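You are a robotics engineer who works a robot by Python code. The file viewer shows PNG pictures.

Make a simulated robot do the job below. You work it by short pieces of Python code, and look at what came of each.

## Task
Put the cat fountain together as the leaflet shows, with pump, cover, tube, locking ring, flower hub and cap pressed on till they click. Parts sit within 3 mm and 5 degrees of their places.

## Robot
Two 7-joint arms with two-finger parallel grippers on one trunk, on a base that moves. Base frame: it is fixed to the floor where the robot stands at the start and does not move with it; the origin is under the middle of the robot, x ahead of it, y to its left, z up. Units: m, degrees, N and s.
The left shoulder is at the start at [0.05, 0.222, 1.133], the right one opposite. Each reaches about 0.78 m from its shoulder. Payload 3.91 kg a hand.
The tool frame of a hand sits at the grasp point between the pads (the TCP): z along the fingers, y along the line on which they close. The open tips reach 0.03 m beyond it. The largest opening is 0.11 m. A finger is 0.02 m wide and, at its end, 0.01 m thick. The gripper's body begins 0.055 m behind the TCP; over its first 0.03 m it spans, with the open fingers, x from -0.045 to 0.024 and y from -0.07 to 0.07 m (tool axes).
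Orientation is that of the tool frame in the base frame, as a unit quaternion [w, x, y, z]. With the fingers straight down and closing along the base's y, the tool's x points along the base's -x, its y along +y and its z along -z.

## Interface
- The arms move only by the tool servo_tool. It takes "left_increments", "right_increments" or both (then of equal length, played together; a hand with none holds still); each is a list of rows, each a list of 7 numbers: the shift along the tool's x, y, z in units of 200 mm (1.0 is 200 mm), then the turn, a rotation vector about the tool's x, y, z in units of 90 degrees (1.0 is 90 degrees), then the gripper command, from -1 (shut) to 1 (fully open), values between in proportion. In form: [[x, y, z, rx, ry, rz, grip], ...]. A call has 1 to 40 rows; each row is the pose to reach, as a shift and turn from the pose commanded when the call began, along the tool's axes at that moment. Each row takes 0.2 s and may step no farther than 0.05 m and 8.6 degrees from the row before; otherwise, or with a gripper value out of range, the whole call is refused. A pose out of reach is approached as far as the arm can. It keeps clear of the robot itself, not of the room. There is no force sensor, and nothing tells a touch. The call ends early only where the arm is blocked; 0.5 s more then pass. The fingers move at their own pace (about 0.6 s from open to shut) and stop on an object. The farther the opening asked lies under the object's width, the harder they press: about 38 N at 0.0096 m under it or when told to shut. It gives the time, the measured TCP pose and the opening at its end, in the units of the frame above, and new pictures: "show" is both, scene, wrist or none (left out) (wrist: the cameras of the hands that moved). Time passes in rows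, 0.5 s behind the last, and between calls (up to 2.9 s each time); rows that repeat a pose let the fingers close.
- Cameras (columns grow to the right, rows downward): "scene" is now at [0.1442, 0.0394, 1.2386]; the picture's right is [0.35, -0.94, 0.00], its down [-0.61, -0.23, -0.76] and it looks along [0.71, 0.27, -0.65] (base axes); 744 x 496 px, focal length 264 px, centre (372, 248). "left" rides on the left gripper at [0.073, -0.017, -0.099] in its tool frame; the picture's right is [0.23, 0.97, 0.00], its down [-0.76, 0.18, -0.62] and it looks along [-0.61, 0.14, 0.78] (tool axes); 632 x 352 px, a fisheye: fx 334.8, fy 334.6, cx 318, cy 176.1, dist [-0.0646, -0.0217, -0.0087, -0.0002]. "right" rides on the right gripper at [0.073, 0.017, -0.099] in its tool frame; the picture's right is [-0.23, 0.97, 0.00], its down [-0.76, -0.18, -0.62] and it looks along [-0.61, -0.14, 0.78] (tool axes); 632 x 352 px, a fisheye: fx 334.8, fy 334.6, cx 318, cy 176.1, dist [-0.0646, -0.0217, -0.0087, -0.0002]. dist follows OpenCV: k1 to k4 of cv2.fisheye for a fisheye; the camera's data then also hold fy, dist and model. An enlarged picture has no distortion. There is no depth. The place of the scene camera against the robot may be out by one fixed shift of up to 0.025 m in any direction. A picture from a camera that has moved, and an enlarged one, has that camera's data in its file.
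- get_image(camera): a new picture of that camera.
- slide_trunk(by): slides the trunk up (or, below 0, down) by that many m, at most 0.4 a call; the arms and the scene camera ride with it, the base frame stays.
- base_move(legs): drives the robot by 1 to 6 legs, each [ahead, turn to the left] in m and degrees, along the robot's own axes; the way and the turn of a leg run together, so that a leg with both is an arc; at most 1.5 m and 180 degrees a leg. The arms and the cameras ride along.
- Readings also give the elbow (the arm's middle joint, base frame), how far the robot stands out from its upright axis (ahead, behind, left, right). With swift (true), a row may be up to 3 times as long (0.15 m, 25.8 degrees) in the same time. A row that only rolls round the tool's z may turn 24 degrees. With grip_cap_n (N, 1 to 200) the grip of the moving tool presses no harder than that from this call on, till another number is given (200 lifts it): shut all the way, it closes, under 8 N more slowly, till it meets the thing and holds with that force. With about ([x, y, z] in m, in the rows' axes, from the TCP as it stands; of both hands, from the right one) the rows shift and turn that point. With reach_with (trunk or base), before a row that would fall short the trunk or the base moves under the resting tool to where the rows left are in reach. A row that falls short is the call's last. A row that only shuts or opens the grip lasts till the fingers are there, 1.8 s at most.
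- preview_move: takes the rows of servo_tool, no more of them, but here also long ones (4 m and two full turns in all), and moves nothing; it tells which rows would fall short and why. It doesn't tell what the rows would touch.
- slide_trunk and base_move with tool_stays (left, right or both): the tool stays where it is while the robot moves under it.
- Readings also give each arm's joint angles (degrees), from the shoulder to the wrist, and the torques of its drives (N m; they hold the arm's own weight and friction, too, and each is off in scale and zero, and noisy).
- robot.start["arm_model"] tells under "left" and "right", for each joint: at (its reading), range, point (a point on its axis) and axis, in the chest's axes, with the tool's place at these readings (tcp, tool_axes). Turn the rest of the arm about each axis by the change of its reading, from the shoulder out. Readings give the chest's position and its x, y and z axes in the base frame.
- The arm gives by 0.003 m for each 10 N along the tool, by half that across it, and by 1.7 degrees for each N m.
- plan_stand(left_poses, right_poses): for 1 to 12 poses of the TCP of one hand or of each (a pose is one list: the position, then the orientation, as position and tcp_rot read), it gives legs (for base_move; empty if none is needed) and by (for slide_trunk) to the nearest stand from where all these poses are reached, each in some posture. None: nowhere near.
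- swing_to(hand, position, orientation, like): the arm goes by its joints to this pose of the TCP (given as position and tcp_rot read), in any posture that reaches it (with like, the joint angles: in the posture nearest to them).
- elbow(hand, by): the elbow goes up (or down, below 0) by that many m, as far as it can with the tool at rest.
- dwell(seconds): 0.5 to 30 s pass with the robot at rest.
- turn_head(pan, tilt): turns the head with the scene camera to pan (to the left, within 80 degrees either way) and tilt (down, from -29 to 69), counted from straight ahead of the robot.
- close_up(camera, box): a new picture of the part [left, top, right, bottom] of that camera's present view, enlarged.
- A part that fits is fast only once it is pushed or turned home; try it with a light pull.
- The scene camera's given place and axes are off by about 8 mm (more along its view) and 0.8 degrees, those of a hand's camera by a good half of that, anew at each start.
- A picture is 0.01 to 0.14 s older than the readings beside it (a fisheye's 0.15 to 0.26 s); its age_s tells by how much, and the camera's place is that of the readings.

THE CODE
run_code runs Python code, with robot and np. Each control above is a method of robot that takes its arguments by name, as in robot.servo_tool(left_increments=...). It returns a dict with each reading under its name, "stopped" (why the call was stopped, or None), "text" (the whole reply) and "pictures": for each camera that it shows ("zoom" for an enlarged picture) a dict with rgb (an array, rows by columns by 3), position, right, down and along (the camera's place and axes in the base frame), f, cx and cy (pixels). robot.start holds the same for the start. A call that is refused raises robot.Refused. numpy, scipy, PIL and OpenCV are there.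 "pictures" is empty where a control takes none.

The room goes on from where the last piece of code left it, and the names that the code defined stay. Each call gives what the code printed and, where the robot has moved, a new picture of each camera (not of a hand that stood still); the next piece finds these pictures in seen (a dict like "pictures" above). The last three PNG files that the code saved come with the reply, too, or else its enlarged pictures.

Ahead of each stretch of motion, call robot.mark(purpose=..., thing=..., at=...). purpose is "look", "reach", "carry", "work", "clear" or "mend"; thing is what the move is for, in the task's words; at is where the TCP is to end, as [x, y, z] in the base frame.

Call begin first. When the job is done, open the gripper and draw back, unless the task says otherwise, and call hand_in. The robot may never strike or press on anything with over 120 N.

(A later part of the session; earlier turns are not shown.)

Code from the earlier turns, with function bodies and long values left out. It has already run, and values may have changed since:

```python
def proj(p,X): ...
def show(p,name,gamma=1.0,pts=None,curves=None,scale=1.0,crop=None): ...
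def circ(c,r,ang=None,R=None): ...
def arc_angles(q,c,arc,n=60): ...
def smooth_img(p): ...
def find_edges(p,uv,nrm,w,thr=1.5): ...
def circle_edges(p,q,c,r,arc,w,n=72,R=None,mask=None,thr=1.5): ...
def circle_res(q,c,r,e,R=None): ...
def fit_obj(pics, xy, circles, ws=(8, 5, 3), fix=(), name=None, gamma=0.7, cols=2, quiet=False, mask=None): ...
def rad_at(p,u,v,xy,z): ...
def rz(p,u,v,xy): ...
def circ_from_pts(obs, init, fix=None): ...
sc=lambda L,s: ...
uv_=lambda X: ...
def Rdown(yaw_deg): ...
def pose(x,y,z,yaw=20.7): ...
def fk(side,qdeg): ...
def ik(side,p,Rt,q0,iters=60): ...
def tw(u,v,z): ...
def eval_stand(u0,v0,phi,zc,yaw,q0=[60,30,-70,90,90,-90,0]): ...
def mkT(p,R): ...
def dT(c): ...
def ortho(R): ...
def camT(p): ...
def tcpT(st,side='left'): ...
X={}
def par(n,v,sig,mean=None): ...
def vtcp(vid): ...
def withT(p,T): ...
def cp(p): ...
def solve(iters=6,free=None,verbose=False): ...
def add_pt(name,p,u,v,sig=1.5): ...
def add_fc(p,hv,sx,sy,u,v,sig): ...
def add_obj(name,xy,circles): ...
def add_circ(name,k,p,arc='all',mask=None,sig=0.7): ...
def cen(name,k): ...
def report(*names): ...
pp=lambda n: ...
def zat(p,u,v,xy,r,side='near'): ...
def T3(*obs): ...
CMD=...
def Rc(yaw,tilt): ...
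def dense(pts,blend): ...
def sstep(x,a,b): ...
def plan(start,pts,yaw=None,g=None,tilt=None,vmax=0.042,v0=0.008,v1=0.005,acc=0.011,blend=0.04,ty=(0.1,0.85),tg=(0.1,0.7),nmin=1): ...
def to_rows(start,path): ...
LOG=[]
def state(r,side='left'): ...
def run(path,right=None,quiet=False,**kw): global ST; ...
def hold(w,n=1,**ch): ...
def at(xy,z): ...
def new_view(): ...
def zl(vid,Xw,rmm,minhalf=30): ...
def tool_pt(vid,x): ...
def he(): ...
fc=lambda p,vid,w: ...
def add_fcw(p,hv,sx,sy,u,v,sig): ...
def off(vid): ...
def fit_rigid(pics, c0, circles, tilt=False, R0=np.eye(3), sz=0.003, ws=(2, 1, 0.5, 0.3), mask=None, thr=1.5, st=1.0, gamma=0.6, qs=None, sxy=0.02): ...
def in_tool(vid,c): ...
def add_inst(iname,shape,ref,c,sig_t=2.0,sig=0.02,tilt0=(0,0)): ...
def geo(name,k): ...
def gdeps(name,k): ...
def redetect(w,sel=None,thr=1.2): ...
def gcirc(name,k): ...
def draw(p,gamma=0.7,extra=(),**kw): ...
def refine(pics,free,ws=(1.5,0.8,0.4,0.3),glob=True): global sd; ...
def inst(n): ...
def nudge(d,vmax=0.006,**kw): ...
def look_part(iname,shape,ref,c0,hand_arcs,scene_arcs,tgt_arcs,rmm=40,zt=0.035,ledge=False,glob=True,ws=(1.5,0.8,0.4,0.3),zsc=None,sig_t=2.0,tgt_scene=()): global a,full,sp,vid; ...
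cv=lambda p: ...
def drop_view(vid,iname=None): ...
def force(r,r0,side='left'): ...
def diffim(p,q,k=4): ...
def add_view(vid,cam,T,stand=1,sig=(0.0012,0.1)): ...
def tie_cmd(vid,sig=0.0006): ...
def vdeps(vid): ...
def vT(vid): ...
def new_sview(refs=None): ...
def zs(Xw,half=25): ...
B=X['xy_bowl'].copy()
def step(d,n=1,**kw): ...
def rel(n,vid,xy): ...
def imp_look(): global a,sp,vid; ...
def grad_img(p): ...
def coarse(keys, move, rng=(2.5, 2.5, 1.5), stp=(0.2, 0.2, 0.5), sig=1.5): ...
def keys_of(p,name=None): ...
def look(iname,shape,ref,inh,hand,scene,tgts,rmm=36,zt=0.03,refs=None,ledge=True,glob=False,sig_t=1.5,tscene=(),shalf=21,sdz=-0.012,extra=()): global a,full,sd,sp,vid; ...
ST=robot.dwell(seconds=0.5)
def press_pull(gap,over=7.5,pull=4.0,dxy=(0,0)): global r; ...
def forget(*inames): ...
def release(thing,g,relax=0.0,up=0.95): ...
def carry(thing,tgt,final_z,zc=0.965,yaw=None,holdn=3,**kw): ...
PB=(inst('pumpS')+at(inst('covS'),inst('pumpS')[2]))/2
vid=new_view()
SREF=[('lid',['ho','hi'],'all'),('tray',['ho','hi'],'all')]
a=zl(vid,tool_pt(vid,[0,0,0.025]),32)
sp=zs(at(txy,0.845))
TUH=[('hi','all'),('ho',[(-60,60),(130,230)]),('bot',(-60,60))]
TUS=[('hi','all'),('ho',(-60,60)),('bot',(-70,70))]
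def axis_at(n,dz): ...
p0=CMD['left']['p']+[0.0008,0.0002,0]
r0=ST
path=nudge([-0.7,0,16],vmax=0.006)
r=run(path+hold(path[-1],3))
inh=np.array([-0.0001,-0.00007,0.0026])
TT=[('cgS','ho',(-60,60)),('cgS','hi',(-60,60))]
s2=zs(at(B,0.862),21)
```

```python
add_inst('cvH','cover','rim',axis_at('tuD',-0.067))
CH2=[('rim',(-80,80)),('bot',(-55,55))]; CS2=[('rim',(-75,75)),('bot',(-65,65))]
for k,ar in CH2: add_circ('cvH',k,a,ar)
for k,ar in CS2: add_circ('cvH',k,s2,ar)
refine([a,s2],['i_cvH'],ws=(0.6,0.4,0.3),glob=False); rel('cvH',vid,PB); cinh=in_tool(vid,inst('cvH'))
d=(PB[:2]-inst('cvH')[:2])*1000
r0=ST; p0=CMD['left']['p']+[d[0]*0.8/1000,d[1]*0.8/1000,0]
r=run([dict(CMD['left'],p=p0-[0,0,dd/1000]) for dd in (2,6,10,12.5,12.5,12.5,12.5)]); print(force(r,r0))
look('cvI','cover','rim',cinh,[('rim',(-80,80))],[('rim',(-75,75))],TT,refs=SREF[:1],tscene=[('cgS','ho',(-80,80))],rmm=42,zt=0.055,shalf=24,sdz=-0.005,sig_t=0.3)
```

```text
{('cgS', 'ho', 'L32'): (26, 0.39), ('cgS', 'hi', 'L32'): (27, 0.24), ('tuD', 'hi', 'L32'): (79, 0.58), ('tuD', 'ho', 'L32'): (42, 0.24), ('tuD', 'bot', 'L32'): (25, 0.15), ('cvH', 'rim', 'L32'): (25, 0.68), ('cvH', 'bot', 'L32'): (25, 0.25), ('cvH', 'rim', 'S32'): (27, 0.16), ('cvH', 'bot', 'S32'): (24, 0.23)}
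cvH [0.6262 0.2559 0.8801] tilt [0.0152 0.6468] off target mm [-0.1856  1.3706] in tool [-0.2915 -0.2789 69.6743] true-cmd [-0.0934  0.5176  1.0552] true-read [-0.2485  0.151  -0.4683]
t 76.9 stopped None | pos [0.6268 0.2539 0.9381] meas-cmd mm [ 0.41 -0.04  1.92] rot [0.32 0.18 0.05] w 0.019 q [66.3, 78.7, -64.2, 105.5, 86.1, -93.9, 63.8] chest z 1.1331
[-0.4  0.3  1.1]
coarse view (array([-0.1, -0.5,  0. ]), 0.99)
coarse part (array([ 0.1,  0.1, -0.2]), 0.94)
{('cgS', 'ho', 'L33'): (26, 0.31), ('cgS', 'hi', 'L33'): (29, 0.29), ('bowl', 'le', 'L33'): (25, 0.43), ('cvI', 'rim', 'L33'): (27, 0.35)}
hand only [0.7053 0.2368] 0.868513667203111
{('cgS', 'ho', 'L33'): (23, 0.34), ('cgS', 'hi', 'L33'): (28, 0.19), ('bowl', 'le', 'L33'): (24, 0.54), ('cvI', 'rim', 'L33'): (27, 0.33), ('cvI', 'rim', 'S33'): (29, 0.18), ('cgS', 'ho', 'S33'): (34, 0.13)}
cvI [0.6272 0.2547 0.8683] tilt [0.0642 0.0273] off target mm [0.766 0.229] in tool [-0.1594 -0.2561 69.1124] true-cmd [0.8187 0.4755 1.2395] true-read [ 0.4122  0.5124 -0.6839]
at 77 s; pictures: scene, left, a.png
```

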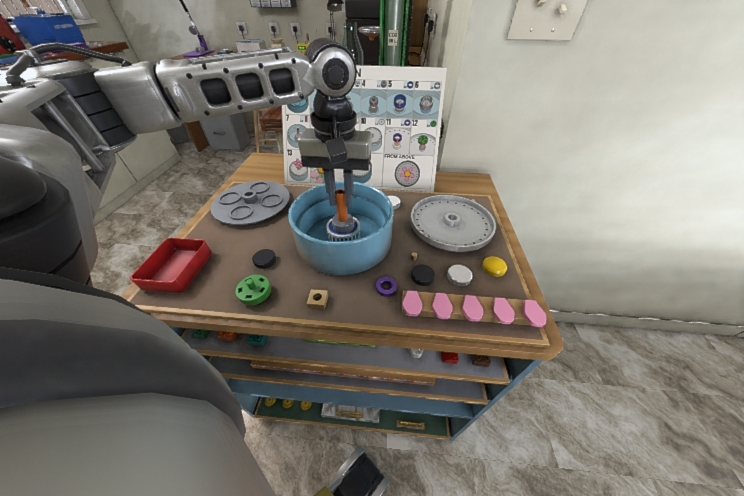

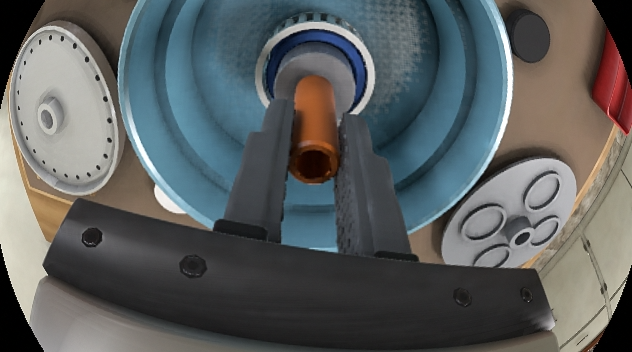

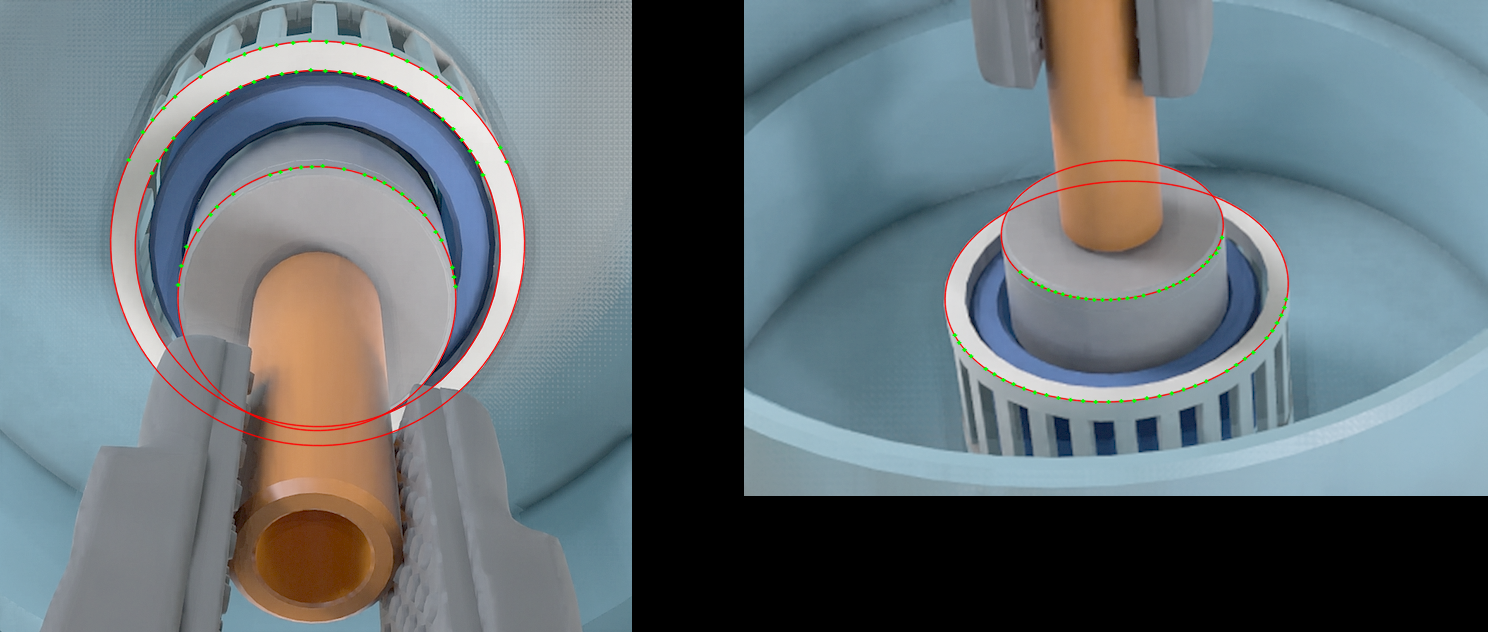

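```python
r0=ST; p0=CMD['left']['p']+[-0.0005,-0.0001,0]; print(p0)
r=run([dict(CMD['left'],p=p0-[0,0,dd/1000]) for dd in (1.5,3.5,5.5,7,7)]); f=force(r,r0); print(f)
if f[2]>-2.5:
    robot.mark(purpose='work',thing='cover',at=[0.6263,0.2545,0.9286])
    press_pull(1.5,over=8.0,pull=2.0)
look('cvJ','cover','rim',cinh,[('rim',(-80,80))],[('rim',(-75,75))],TT,refs=SREF[:1],tscene=[('cgS','ho',(-80,80))],rmm=42,zt=0.055,shalf=24,sdz=-0.005,sig_t=0.3)
```

```text
[0.6259 0.2538 0.9362]
t 78.0 stopped None | pos [0.627  0.253  0.9306] meas-cmd mm [ 1.11 -0.84  1.42] rot [0.32 0.18 0.05] w 0.019 q [65.4, 78.7, -64.7, 105.6, 85.6, -92.6, 63.9] chest z 1.1331
[ 0.1 -0.5 -1.4]
t 78.9 stopped None | pos [0.6262 0.2525 0.9278] meas-cmd mm [ 0.31 -1.34  8.12] rot [ 0.18 -0.32  0.05] w 0.019 q [64.9, 78.8, -64.6, 105.8, 85.3, -92.0, 64.0] chest z 1.1333
press [ -0.1  -1.5 -17. ]
t 80.2 stopped None | pos [0.6255 0.2536 0.9301] meas-cmd mm [-0.39 -0.24  0.42] rot [ 0.38 -0.16  0.05] w 0.019 q [65.1, 78.9, -64.4, 106.1, 85.4, -92.5, 64.2] chest z 1.1338
pull [-1.6 -0.7 -0.9] rose mm 2.3000000000000798
coarse view (array([ 0.3, -0.5,  0. ]), 0.98)
coarse part (array([-0., -0.,  0.]), 0.99)
{('cgS', 'ho', 'L34'): (24, 0.34), ('cgS', 'hi', 'L34'): (26, 0.24), ('bowl', 'le', 'L34'): (21, 0.36), ('cvJ', 'rim', 'L34'): (31, 0.26)}
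hand only [-0.961  -0.5476] 0.8617617564742197
{('cgS', 'ho', 'L34'): (27, 0.39), ('cgS', 'hi', 'L34'): (24, 0.22), ('bowl', 'le', 'L34'): (21, 0.45), ('cvJ', 'rim', 'L34'): (26, 0.3), ('cvJ', 'rim', 'S34'): (30, 0.13), ('cgS', 'ho', 'S34'): (32, 0.16)}
cvJ [0.6257 0.2541 0.8607] tilt [0.0527 0.0045] off target mm [-0.6916 -0.4278] in tool [-0.0856 -0.3523 69.254 ] true-cmd [-0.5083 -0.0244  0.2453] true-read [-0.1149  0.2124 -0.1782]
at 80 s; pictures: scene, left, a.png
```

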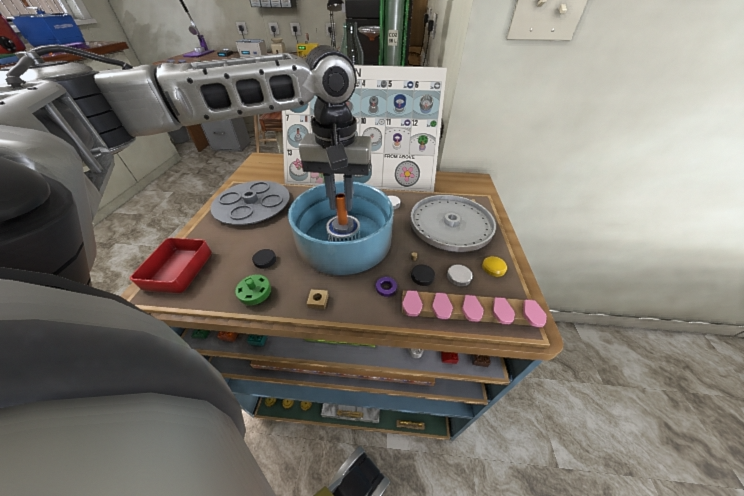

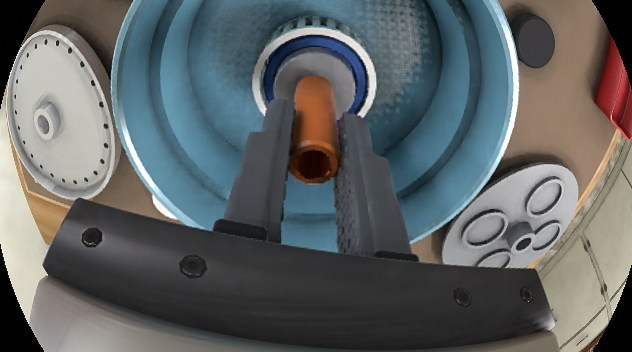

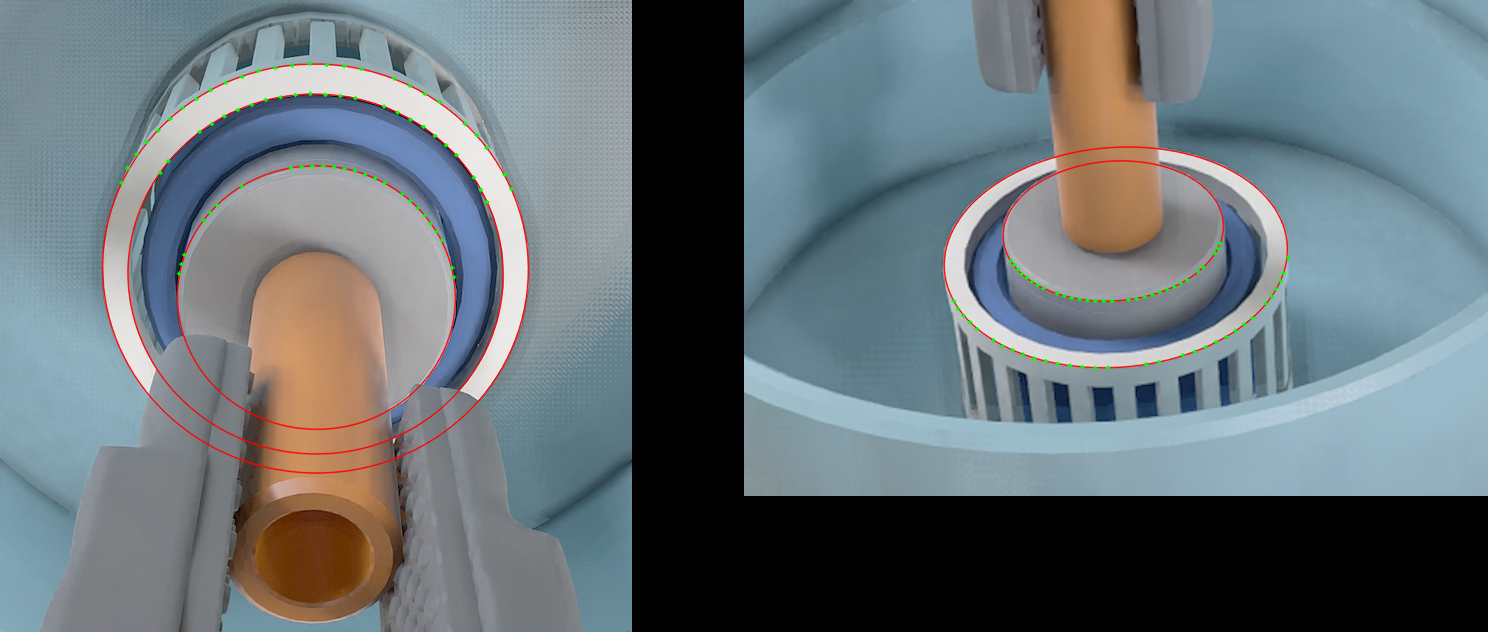

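```python
robot.mark(purpose='mend',thing='cover',at=[0.6263,0.2545,0.948])
r0=ST; path=nudge([0.3,0.0,18],vmax=0.006); r=run(path+hold(path[-1],3)); print(force(r,r0))
look('cvK','cover','rim',cinh,CH2,CS2,TT,refs=SREF[:1],tscene=[('cgS','ho',(-80,80))],rmm=42,zt=0.055,shalf=24,sdz=-0.015,sig_t=0.5)
s2=zs(at(B,0.862),21); show(s2,'b.png',0.55,scale=1.6)
```

```text
t 81.6 stopped None | pos [0.6267 0.2539 0.9483] meas-cmd mm [0.51 0.06 0.62] rot [0.32 0.18 0.05] w 0.019 q [66.9, 78.6, -62.9, 105.7, 86.7, -95.7, 64.1] chest z 1.1338
[2.  0.6 0.8]
coarse view (array([0.1, 0.1, 0. ]), 0.99)
coarse part (array([0.1, 0.1, 0.2]), 0.95)
{('cgS', 'ho', 'L35'): (20, 0.3), ('cgS', 'hi', 'L35'): (20, 0.25), ('bowl', 'le', 'L35'): (21, 0.19), ('cvK', 'rim', 'L35'): (30, 0.45), ('cvK', 'bot', 'L35'): (25, 0.17)}
hand only [-0.2446 -0.5914] 0.8799148547844683
{('cgS', 'ho', 'L35'): (21, 0.27), ('cgS', 'hi', 'L35'): (24, 0.19), ('bowl', 'le', 'L35'): (22, 0.18), ('cvK', 'rim', 'L35'): (30, 0.51), ('cvK', 'bot', 'L35'): (23, 0.15), ('cvK', 'rim', 'S35'): (27, 0.32), ('cvK', 'bot', 'S35'): (29, 0.3), ('cgS', 'ho', 'S35'): (31, 0.11)}
cvK [0.6265 0.254  0.8789] tilt [-0.0312  0.4457] off target mm [ 0.0247 -0.516 ] in tool [-0.0845 -0.3359 69.0307] true-cmd [0.3198 0.0043 0.2429] true-read [-0.1868 -0.0589 -0.3806]
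at 82 s; pictures: scene, left, a.png, b.png
```

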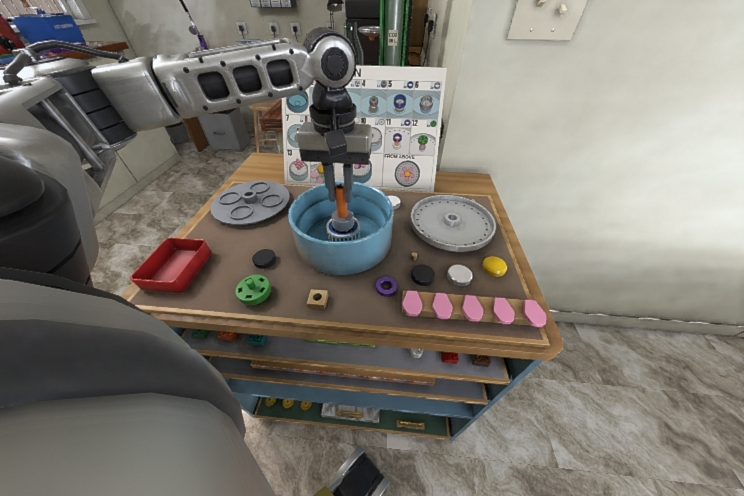

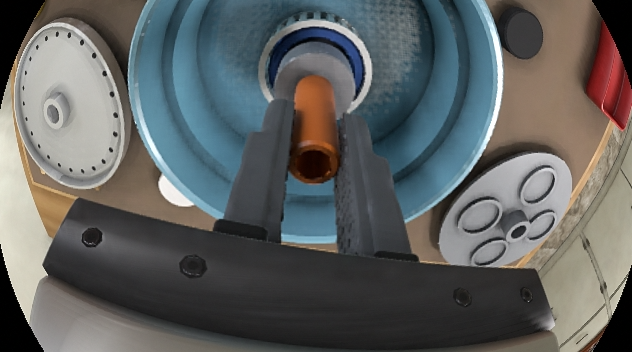

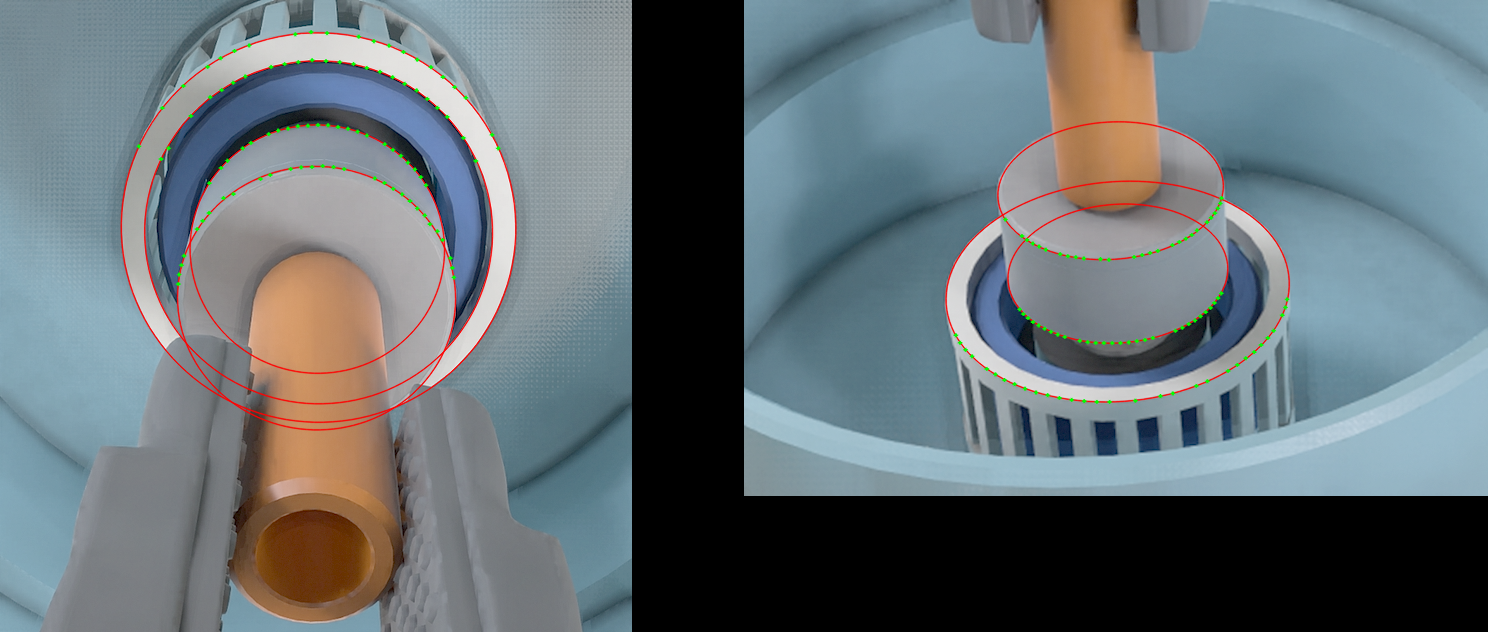

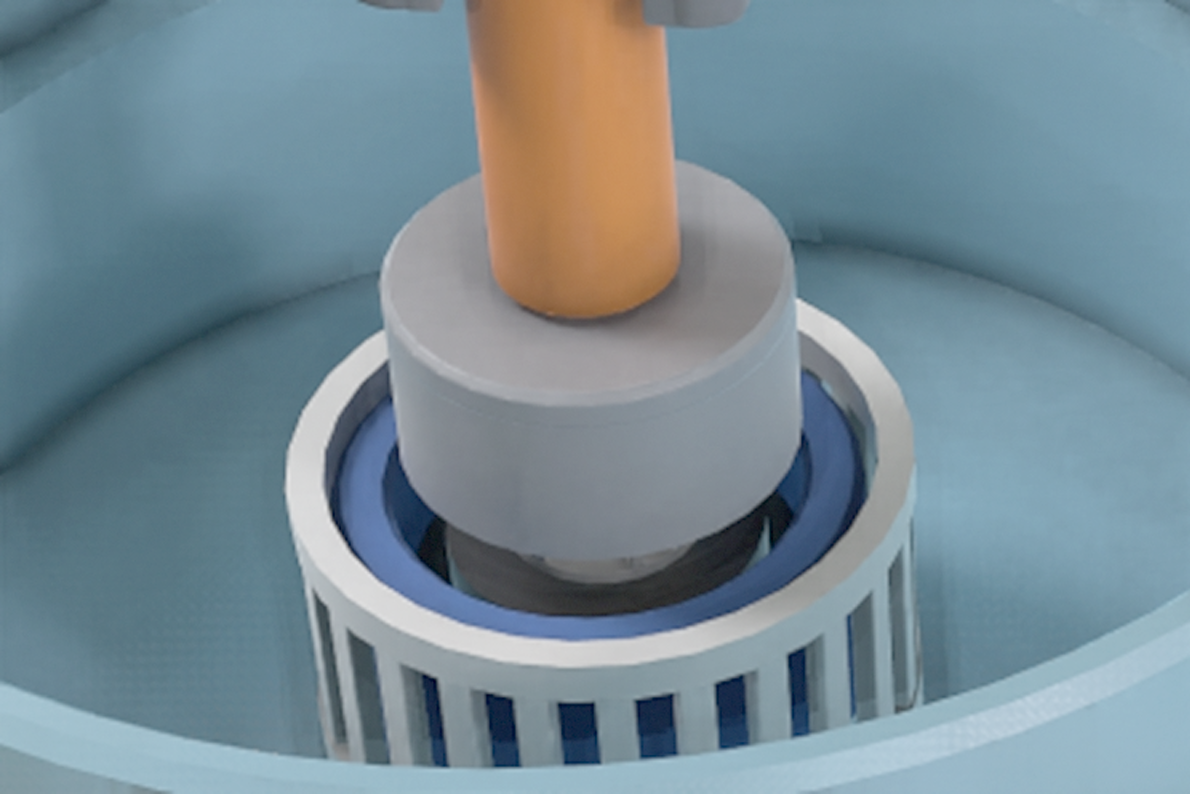

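```python
def wrench(r,r0,pt_dz=0.0):
    q=r['left_joint angles']; pp_,RR,pts,axs=fk('left',q); p=pp_+[0,0,-pt_dz]
    J=np.concatenate([np.cross(axs,p-pts).T,axs.T])
    dt=np.array(r['left_joint torques'])-np.array(r0['left_joint torques'])
    wts=np.array([1,1,1,1.5,5,5,5]); W_=np.linalg.lstsq(J.T*wts[:,None],dt*wts,rcond=None)[0]; Rb=np.array(r['chest axes']).T
    return np.round(Rb@W_[:3],1),np.round(Rb@W_[3:],2)
for i,(c,r_) in enumerate(LOG):
    if np.linalg.norm(c['p'][:2]-B)<0.006: print(i,r_['t'],'cmd',np.round((c['p']-at(PB,0.9))*1000,1),'d',np.round((np.array(r_['left_position'])-c['p'])*1000,1),r_['left_joint torques'],r_['left_width'])
```

```text
2 11.9 cmd [ -1.2   0.2 -27.4] d [-0.1  0.7  0. ] [7.94, 8.87, 7.28, 1.85, 0.11, -0.16, -0.01] 0.0432
3 12.5 cmd [ -0.5  -0.  -34.6] d [-0.5 -0.6 -0.6] [7.31, 8.89, 7.15, 1.98, 0.0, 0.01, 0.0] 0.0432
4 14.7 cmd [  0.    0.3 -48.6] d [-0.3  1.   7.3] [5.48, 7.01, 5.39, 0.68, -0.61, 1.27, 0.02] 0.0432
5 15.8 cmd [  0.    0.3 -39.1] d [-0.1  1.1 -2.2] [9.74, 9.54, 8.76, 0.86, -0.71, 0.17, -0.05] 0.0432
6 16.5 cmd [  0.    0.3 -37.1] d [-0.1  1.1 -4.2] [10.95, 10.11, 9.79, 1.2, -0.62, -0.02, -0.04] 0.0432
7 17.4 cmd [  0.    0.3 -40.7] d [ 0.8  0.  -1.2] [7.93, 7.96, 6.93, 1.92, 0.04, -0.13, 0.01] 0.0562
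10 24.8 cmd [-0.8 -0.2 -2.9] d [-1.6 -1.5  0.1] [7.23, 7.69, 6.89, 1.49, 0.01, -0.08, 0.01] 0.0207
11 25.9 cmd [ -0.4   1.5 -11.9] d [ 1.  -0.7 -0.3] [7.63, 8.7, 7.04, 1.72, 0.06, -0.14, 0.0] 0.0207
12 26.6 cmd [ -1.2   0.4 -12.9] d [ 0.5  1.  -0.3] [7.31, 8.06, 7.01, 1.51, 0.07, -0.11, -0.01] 0.0207
13 28.1 cmd [ -1.1  -0.5 -24.9] d [ 1.3  0.6 -0.8] [7.3, 7.89, 6.82, 1.5, 0.02, -0.07, -0.04] 0.0207
14 28.7 cmd [ -1.1  -0.5 -24.9] d [ 1.3  0.6 -0.9] [7.47, 8.15, 6.97, 1.71, 0.05, -0.11, -0.01] 0.034
16 37.0 cmd [  2.2   1.6 -20.3] d [0.4 1.8 0.4] [7.37, 8.56, 6.92, 1.88, 0.06, -0.09, -0.02] 0.0426
17 38.4 cmd [  1.9  -0.  -22.3] d [0.  1.7 0.8] [7.97, 8.1, 6.85, 1.88, 0.05, -0.11, 0.0] 0.0426
18 39.5 cmd [  1.4   0.2 -28.3] d [ 0.  -0.5  0.9] [7.63, 8.46, 6.57, 1.87, 0.09, -0.04, -0.01] 0.0426
19 40.4 cmd [  1.4   0.4 -37.6] d [-0.1  0.4  8.7] [3.35, 6.06, 3.05, 0.17, -0.54, 0.79, 0.02] 0.0426
20 41.5 cmd [  1.4   0.4 -26.1] d [ 0.   0.3 -2.8] [11.18, 8.95, 9.67, 2.26, -0.06, 0.3, -0.03] 0.0426
21 42.4 cmd [  1.4   0.4 -29.1] d [-0.2 -0.9  0.6] [7.94, 8.17, 6.8, 1.82, 0.05, -0.15, 0.01] 0.0558
23 49.7 cmd [ 0.6  0.1 -0.8] d [ 0.6 -0.1  0.8] [7.96, 8.44, 6.96, 1.64, 0.06, -0.14, -0.01] 0.0579
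24 51.2 cmd [ -0.4   0.1 -10.8] d [ 1.1 -0.2  0.9] [7.8, 8.39, 6.9, 1.86, 0.23, -0.18, -0.03] 0.0579
25 52.9 cmd [ -0.4   0.1 -42.3] d [-0.2 -0.6  1.9] [6.23, 7.83, 5.81, 2.18, 0.59, -0.32, -0.02] 0.0579
26 53.5 cmd [ -0.4   0.1 -42.3] d [-0.3 -0.6  1.7] [8.04, 8.5, 6.93, 1.56, 0.07, -0.2, -0.04] 0.0722
28 60.6 cmd [ 1.   0.5 -9. ] d [ 0.5  0.4 -0.2] [7.11, 8.11, 7.23, 1.29, 0.02, -0.14, -0.01] 0.0667
29 61.7 cmd [  1.8   0.5 -18. ] d [0.1 1.1 1.9] [7.09, 7.89, 7.02, 1.19, 0.07, 0.0, -0.05] 0.0667
30 63.4 cmd [  1.8   0.5 -46.3] d [-0.3  0.4  2. ] [7.07, 8.0, 6.42, 1.13, -0.25, 0.32, -0.03] 0.0667
31 64.3 cmd [  3.    1.2 -44.8] d [-0.   0.2  1.2] [7.92, 7.75, 7.09, 1.63, 0.06, -0.1, 0.0] 0.0818
33 70.4 cmd [-0.3  0.  41.2] d [-0.9  0.7  1.2] [8.12, 4.02, 7.17, 0.66, 0.06, -0.15, 0.0] 0.019
34 71.7 cmd [ 0.5  0.2 31.2] d [ 0.1 -1.1  0.2] [7.53, 4.72, 7.2, 0.93, 0.1, -0.06, 0.0] 0.019
35 72.8 cmd [ 0.5  0.5 21.2] d [ 0.1 -1.1  8.1] [2.9, 3.27, 3.2, 0.4, -0.01, 0.39, -0.03] 0.019
36 73.9 cmd [ 0.5  0.5 32.7] d [ 1.9 -1.2  0. ] [8.05, 4.34, 7.04, 0.65, -0.12, -0.02, 0.0] 0.019
37 75.4 cmd [-0.2  0.5 48.7] d [0.2 0.4 1.5] [7.92, 4.3, 7.1, 0.64, 0.03, -0.08, -0.01] 0.019
38 76.9 cmd [-0.  -0.5 36.2] d [ 0.4 -0.   1.9] [8.18, 4.88, 7.24, 0.81, 0.05, -0.11, 0.0] 0.019
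39 78.0 cmd [-0.5 -0.6 29.2] d [ 1.1 -0.8  1.4] [7.53, 4.19, 7.23, 0.91, 0.05, -0.1, 0.0] 0.019
40 78.9 cmd [-0.5 -0.6 19.7] d [ 0.3 -1.3  8.1] [1.77, 2.69, 2.12, 0.9, 0.36, 0.17, 0.0] 0.019
41 80.2 cmd [-0.5 -0.6 29.7] d [-0.4 -0.2  0.4] [7.0, 3.88, 6.71, 1.13, 0.43, -0.22, -0.01] 0.019
42 81.6 cmd [-0.2 -0.6 47.7] d [0.5 0.1 0.6] [7.73, 3.89, 7.11, 0.73, 0.04, -0.07, -0.01] 0.019
at 82 s; pictures: none, as the robot has not moved
```

```python
for i,j,z in [(4,3,0.818),(5,3,0.818),(6,3,0.818),(19,18,0.8385),(20,18,0.8385),(35,34,0.8385),(36,34,0.8385),(40,39,0.8385),(41,39,0.8385)]:
    r_=LOG[i][1]; print(i,wrench(r_,LOG[j][1],r_['left_position'][2]-z))
print(cp(a)['position'])
for n in ('cvH','cvK'): print(n,np.degrees(X['i_'+n][3:]))
print('tube',np.degrees(X['i_tuD'][3:]),np.degrees(X['i_tuC'][3:]))
s3=zs(at(B,0.850),12); show(s3,'a.png',0.4,scale=1.6,curves=[proj(cp(s3),gcirc('pumpS',k)) for k in('top','sh')],pts=proj(cp(s3),circ(inst('pumpS')+[0,0,0.0002],0.011,np.linspace(0,6.28,30))))
```

```text
4 (array([  5.4,  -0.5, -11.1]), array([-0.23, -0.13,  0.02]))
5 (array([ 9.9, -0.7,  3.2]), array([ 0.61,  1.7 , -0.06]))
6 (array([ 9.9, -1. ,  7.4]), array([ 0.74,  1.9 , -0.05]))
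19 (array([  3.3,   0.2, -16. ]), array([-0.08, -0.31,  0.03]))
20 (array([ 6.4, -2.6,  8.4]), array([ 0.48,  1.06, -0.02]))
35 (array([  2. ,  -0.4, -14.9]), array([-0.11,  0.14, -0.03]))
36 (array([ 2.8, -0.9,  0.2]), array([0.39, 0.61, 0.  ]))
40 (array([ -1.6,  -0.3, -17.3]), array([-0.31, -0.46, -0.  ]))
41 (array([-0.8, -0.5, -0.8]), array([-0.05,  0.13, -0.01]))
[0.5673 0.2138 1.0428]
cvH [0.0152 0.6468]
cvK [-0.0312  0.4457]
tube [0.1844 0.1622] [0.1067 0.2795]
at 82 s; pictures: a.png
```

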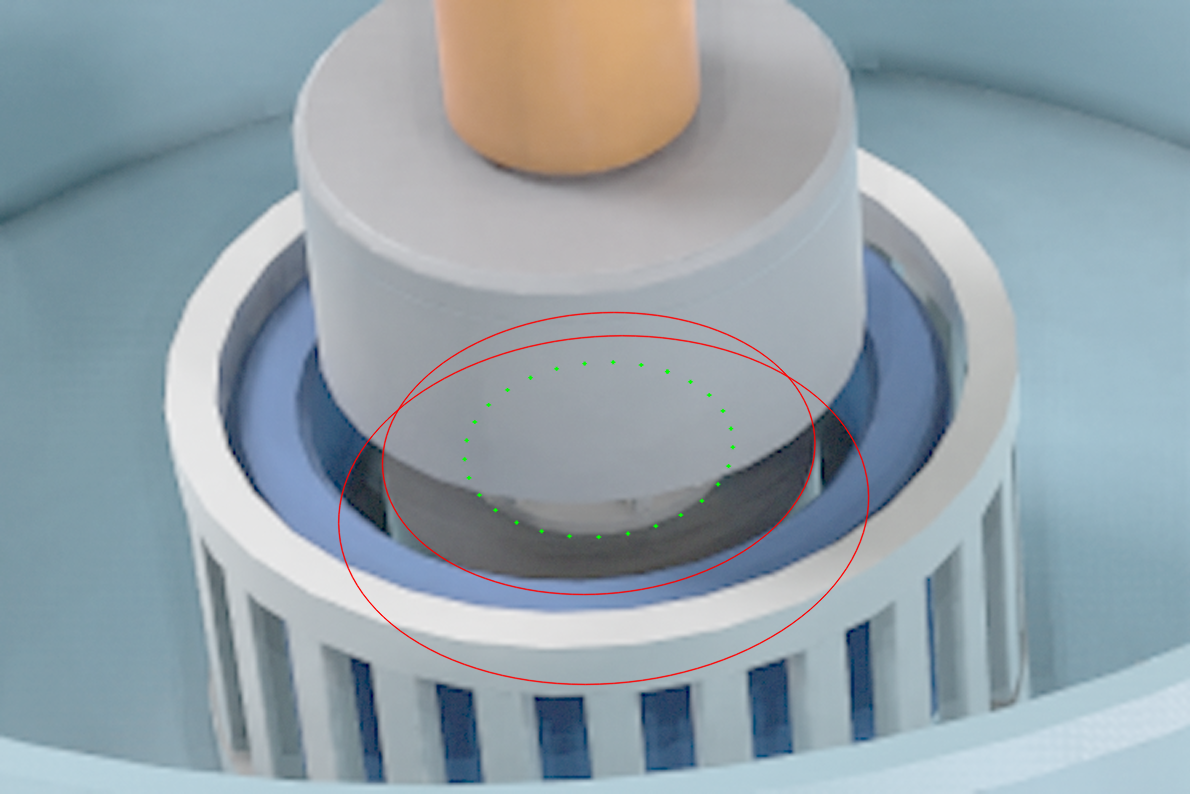

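```python
for v in ('L32','L33','L34','L35','S32','S33','S34','S35'): drop_view(v)
forget('cvH','cvI','cvJ','cvK','tuC','tuD')
r0=ST; p0=CMD['left']['p']+[0.0,0.0004,0]
r=run([dict(CMD['left'],p=p0+[0,0,dd/1000]) for dd in (6,14,20,22,20,13,4,-3,-8,-10.5,-10.5,-10.5,-10.5)]); print(force(r,r0))
look('cvL','cover','rim',cinh,[('rim',(-80,80))],[('rim',(-75,75))],TT,refs=SREF[:1],tscene=[('cgS','ho',(-80,80))],rmm=42,zt=0.055,shalf=24,sdz=-0.005,sig_t=0.3)
```

```text
t 84.3 stopped None | pos [0.6259 0.2546 0.939 ] meas-cmd mm [-0.29  0.36  1.82] rot [0.32 0.18 0.05] w 0.019 q [65.2, 78.9, -62.9, 105.9, 86.1, -94.2, 63.9] chest z 1.1338
[-0.5  0.6  0.7]
coarse view (array([ 0.3, -0.1,  0. ]), 0.99)
coarse part (array([ 0.1,  0.1, -0.2]), 0.93)
{('cgS', 'ho', 'L36'): (24, 0.33), ('cgS', 'hi', 'L36'): (28, 0.3), ('bowl', 'le', 'L36'): (25, 0.39), ('cvL', 'rim', 'L36'): (28, 0.46)}
hand only [-1.1009  0.4233] 0.8702525829818941
{('cgS', 'ho', 'L36'): (24, 0.33), ('cgS', 'hi', 'L36'): (28, 0.26), ('bowl', 'le', 'L36'): (25, 0.31), ('cvL', 'rim', 'L36'): (26, 0.46), ('cvL', 'rim', 'S36'): (26, 0.11), ('cgS', 'ho', 'S36'): (35, 0.14)}
cvL [0.6256 0.255  0.8693] tilt [ 0.0346 -0.0199] off target mm [-0.8579  0.4837] in tool [-0.1947 -0.3264 69.2378] true-cmd [-0.6665  0.4981  1.3659] true-read [-0.373   0.135  -0.4576]
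at 84 s; pictures: scene, left, a.png
```

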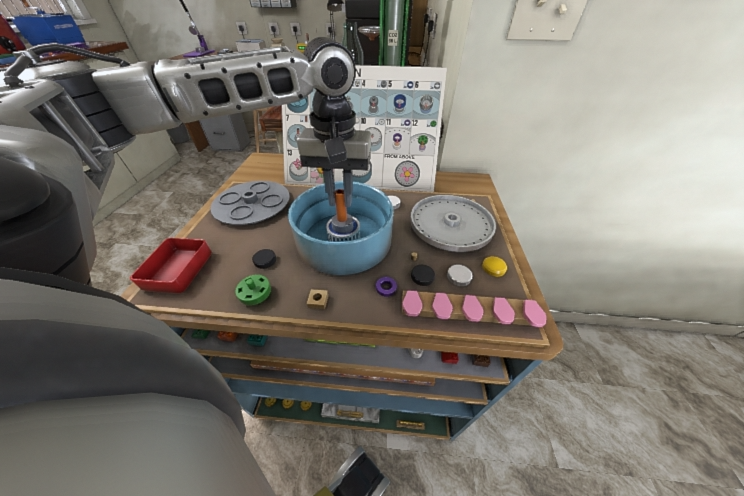

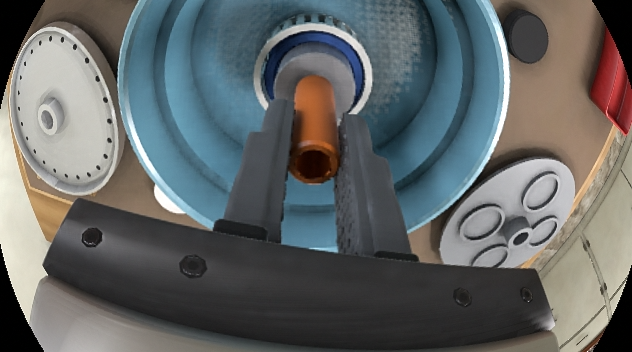

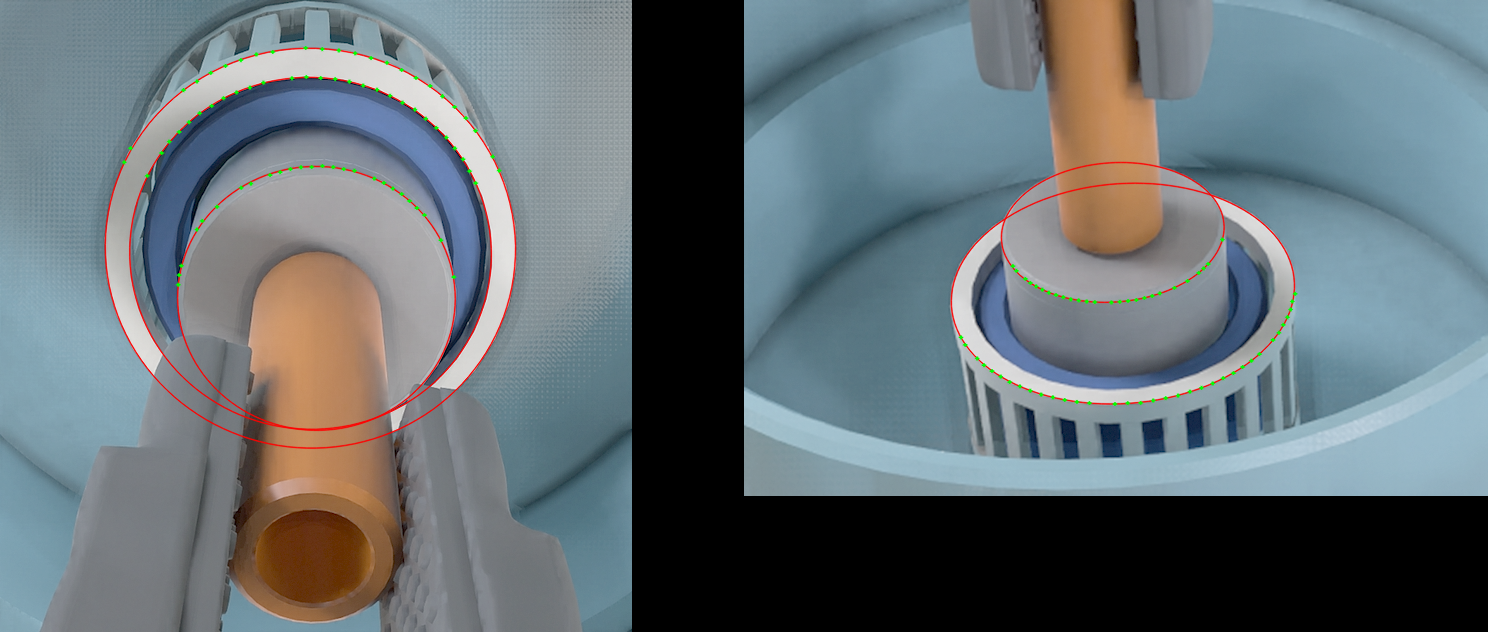

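```python
r0=ST; p0=CMD['left']['p']+[0.0005,-0.0002,0]; print((p0-at(PB,0.9))*1000)
r=run([dict(CMD['left'],p=p0-[0,0,dd/1000]) for dd in (1.5,3.5,5.5,7.5,7.5)]); f=force(r,r0); print(f)
def cov_look(n):
    look(n,'cover','rim',cinh,[('rim',(-80,80))],[('rim',(-75,75))],TT,refs=SREF[:2],tscene=[('cgS','ho',(-80,80))],rmm=42,zt=0.055,shalf=24,sdz=-0.005,sig_t=0.3)
if f[2]>-2.5:
    robot.mark(purpose='work',thing='cover',at=[0.6263,0.2545,0.9286])
    r=run([dict(CMD['left'],p=p0-[0,0,dd/1000]) for dd in (10,13,16,19,22.5,22.5,22.5)]); print(force(r,r0))
cov_look('cvM')
```

```text
[ 0.2613 -0.4483 37.1766]
t 85.6 stopped None | pos [0.6267 0.2532 0.9293] meas-cmd mm [ 0.01 -0.84 -0.38] rot [0.32 0.18 0.05] w 0.019 q [64.2, 78.7, -63.3, 105.7, 85.5, -92.8, 63.9] chest z 1.1338
[0.2 0.2 0.4]
t 87.1 stopped None | pos [0.6258 0.2537 0.9286] meas-cmd mm [-0.89 -0.34 13.92] rot [ 0.33 -0.52  0.18] w 0.019 q [63.6, 78.6, -63.3, 105.5, 84.9, -92.1, 63.9] chest z 1.1333
[  3.   -2.1 -26.6]
coarse view (array([-0.1, -0.3, -0.5]), 0.98)
coarse part (array([-0.5, -0.1,  0. ]), 0.99)
{('cgS', 'ho', 'L37'): (24, 0.32), ('cgS', 'hi', 'L37'): (28, 0.24), ('bowl', 'le', 'L37'): (25, 0.61), ('cvM', 'rim', 'L37'): (31, 0.28)}
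hand only [-0.2946 -0.4996] 0.8604600758410629
{('cgS', 'ho', 'L37'): (27, 0.39), ('cgS', 'hi', 'L37'): (27, 0.21), ('bowl', 'le', 'L37'): (21, 0.42), ('cvM', 'rim', 'L37'): (30, 0.21), ('cvM', 'rim', 'S37'): (27, 0.24), ('cgS', 'ho', 'S37'): (11, 0.58)}
cvM [0.6262 0.2539 0.86  ] tilt [0.175  0.1108] off target mm [-0.2058 -0.5478] in tool [ 0.8103 -0.3602 68.0508] true-cmd [-0.4142  0.0571 13.425 ] true-read [ 0.4793  0.3939 -0.4985]
at 87 s; pictures: scene, left, a.png
```

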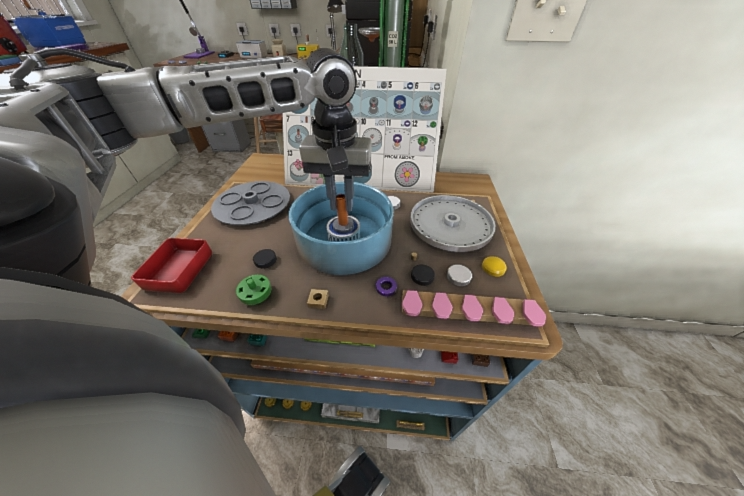

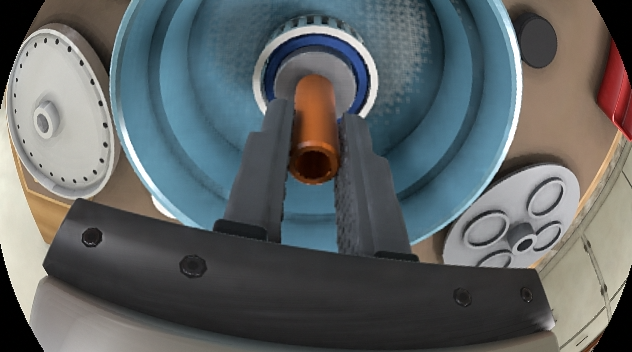

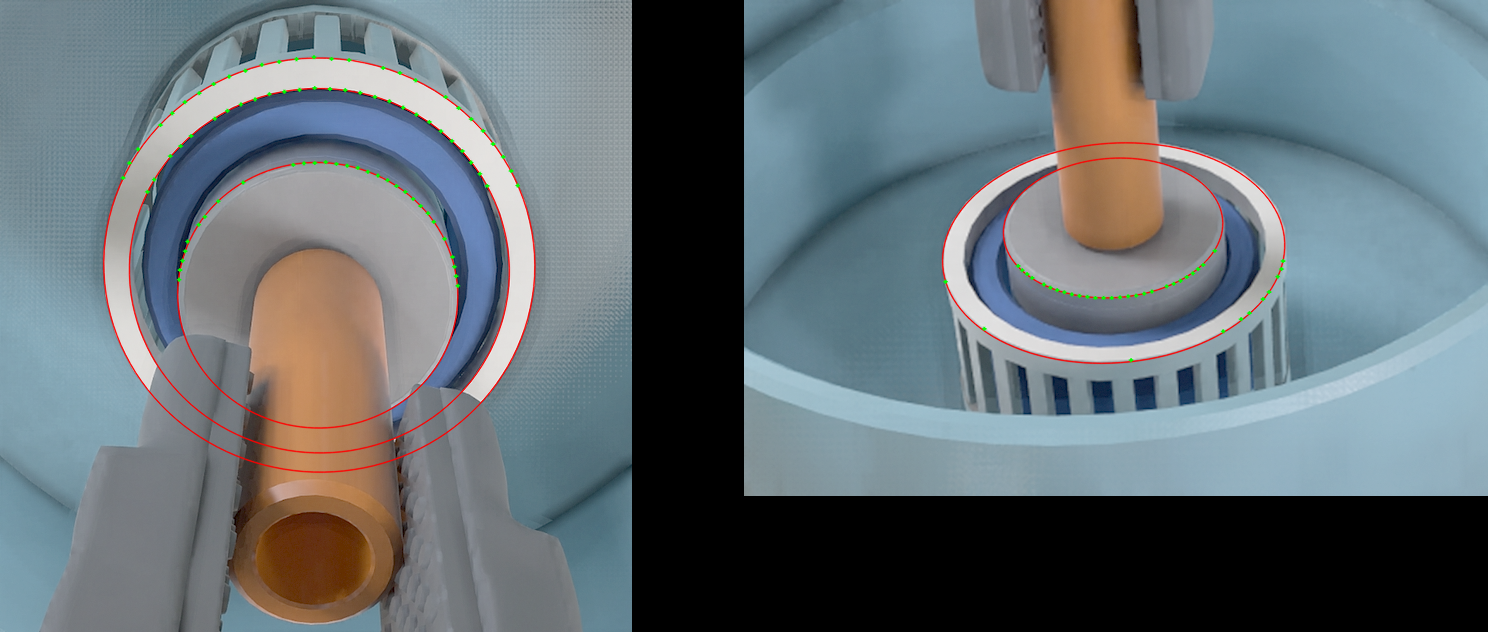

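```python
p0=CMD['left']['p'].copy()
r=run([dict(CMD['left'],p=p0+[0,0,dd/1000]) for dd in (4,8,10)]); print(force(r,r0)); rp=r
r=run([dict(CMD['left'],p=p0+[0,0,dd/1000]) for dd in (12,14,15,15,15,15)],grip_cap_n=12); print(force(r,r0),(r['left_position'][2]-rp['left_position'][2])*1000)
cov_look('cvN')
```

```text
t 88.0 stopped None | pos [0.6262 0.2538 0.9287] meas-cmd mm [-0.49 -0.24  4.02] rot [ 0.27 -0.18  0.05] w 0.019 q [63.8, 78.6, -63.1, 105.6, 85.1, -92.5, 63.9] chest z 1.1327
[ 0.5 -0.2 -5.3]
t 89.3 stopped None | pos [0.628  0.2538 0.9306] meas-cmd mm [ 1.31 -0.24  0.92] rot [ 0.07  0.25 -0.06] w 0.0196 q [64.0, 78.5, -62.9, 105.2, 85.6, -93.1, 63.6] chest z 1.1335
[-0.3  0.1  0.9] 1.9000000000000128
coarse view (array([ 0.7, -0.7,  0. ]), 0.98)
coarse part (array([-0.4, -0.1, -0.2]), 0.99)
{('cgS', 'ho', 'L38'): (26, 0.38), ('cgS', 'hi', 'L38'): (26, 0.19), ('bowl', 'le', 'L38'): (24, 0.48), ('cvN', 'rim', 'L38'): (29, 0.2)}
hand only [-0.1713 -0.3803] 0.8623733233047112
{('cgS', 'ho', 'L38'): (26, 0.36), ('cgS', 'hi', 'L38'): (28, 0.2), ('bowl', 'le', 'L38'): (24, 0.49), ('cvN', 'rim', 'L38'): (29, 0.3), ('cvN', 'rim', 'S38'): (29, 0.16), ('cgS', 'ho', 'S38'): (33, 0.16)}
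cvN [0.6264 0.2542 0.8617] tilt [0.0873 0.0867] off target mm [-0.0002 -0.3184] in tool [ 0.6591 -0.3326 68.3978] true-cmd [0.5857 0.4952 0.3826] true-read [-0.7208  0.732  -0.5408]
at 89 s; pictures: scene, a.png
```

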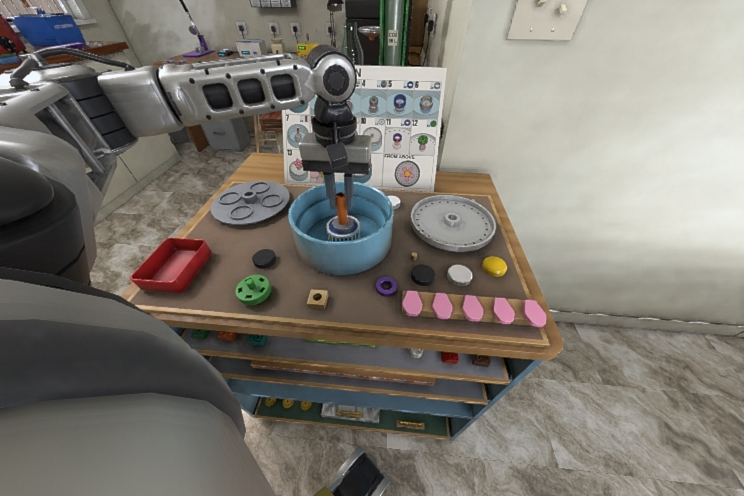

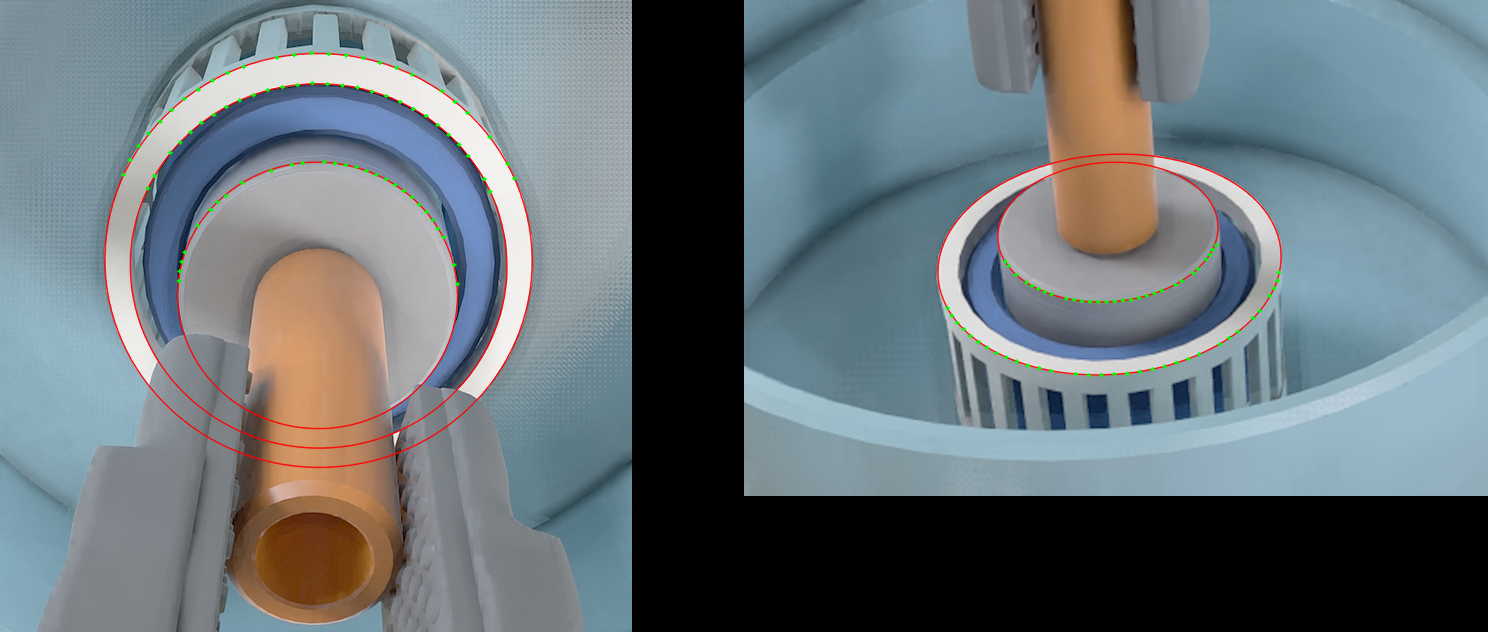

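```python
robot.mark(purpose='mend',thing='cover',at=[0.6268,0.2543,0.928])
r0=ST; p0=CMD['left']['p']+[0.0005,0.0002,0]
r=run([dict(CMD['left'],p=p0+[0,0,dd/1000]) for dd in (5,13,22,29,31,28,21,14,9,6.5,6.5,6.5,6.5)]); print(force(r,r0))
cinh2=np.array([0.00066,-0.00033,0.0684]); cinh=cinh2
cov_look('cvO'); show(sp,'b.png',0.55,scale=1.5)
```

```text
t 92.0 stopped None | pos [0.6261 0.2544 0.9363] meas-cmd mm [-1.09  0.16  0.12] rot [ 0.07  0.25 -0.06] w 0.0196 q [65.6, 78.7, -64.1, 105.4, 86.2, -93.4, 63.7] chest z 1.1355
[ 0.2  0.1 -0.4]
coarse view (array([-0.3, -0.1,  0. ]), 0.99)
coarse part (array([ 0.1,  0.2, -0.2]), 0.95)
{('cgS', 'ho', 'L39'): (25, 0.35), ('cgS', 'hi', 'L39'): (25, 0.2), ('bowl', 'le', 'L39'): (25, 0.52), ('cvO', 'rim', 'L39'): (28, 0.38)}
hand only [-0.7258 -0.4204] 0.8681416603344222
{('cgS', 'ho', 'L39'): (26, 0.36), ('cgS', 'hi', 'L39'): (28, 0.24), ('bowl', 'le', 'L39'): (19, 0.33), ('cvO', 'rim', 'L39'): (33, 0.39), ('cvO', 'rim', 'S39'): (30, 0.18), ('cgS', 'ho', 'S39'): (33, 0.14)}
cvO [0.6258 0.254  0.8677] tilt [0.089  0.0322] off target mm [-0.6121 -0.4432] in tool [ 0.6228 -0.2696 68.1653] true-cmd [-0.5579  0.1223 -0.3179] true-read [ 0.5355 -0.0409 -0.4413]
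at 92 s; pictures: scene, left, a.png, b.png
```

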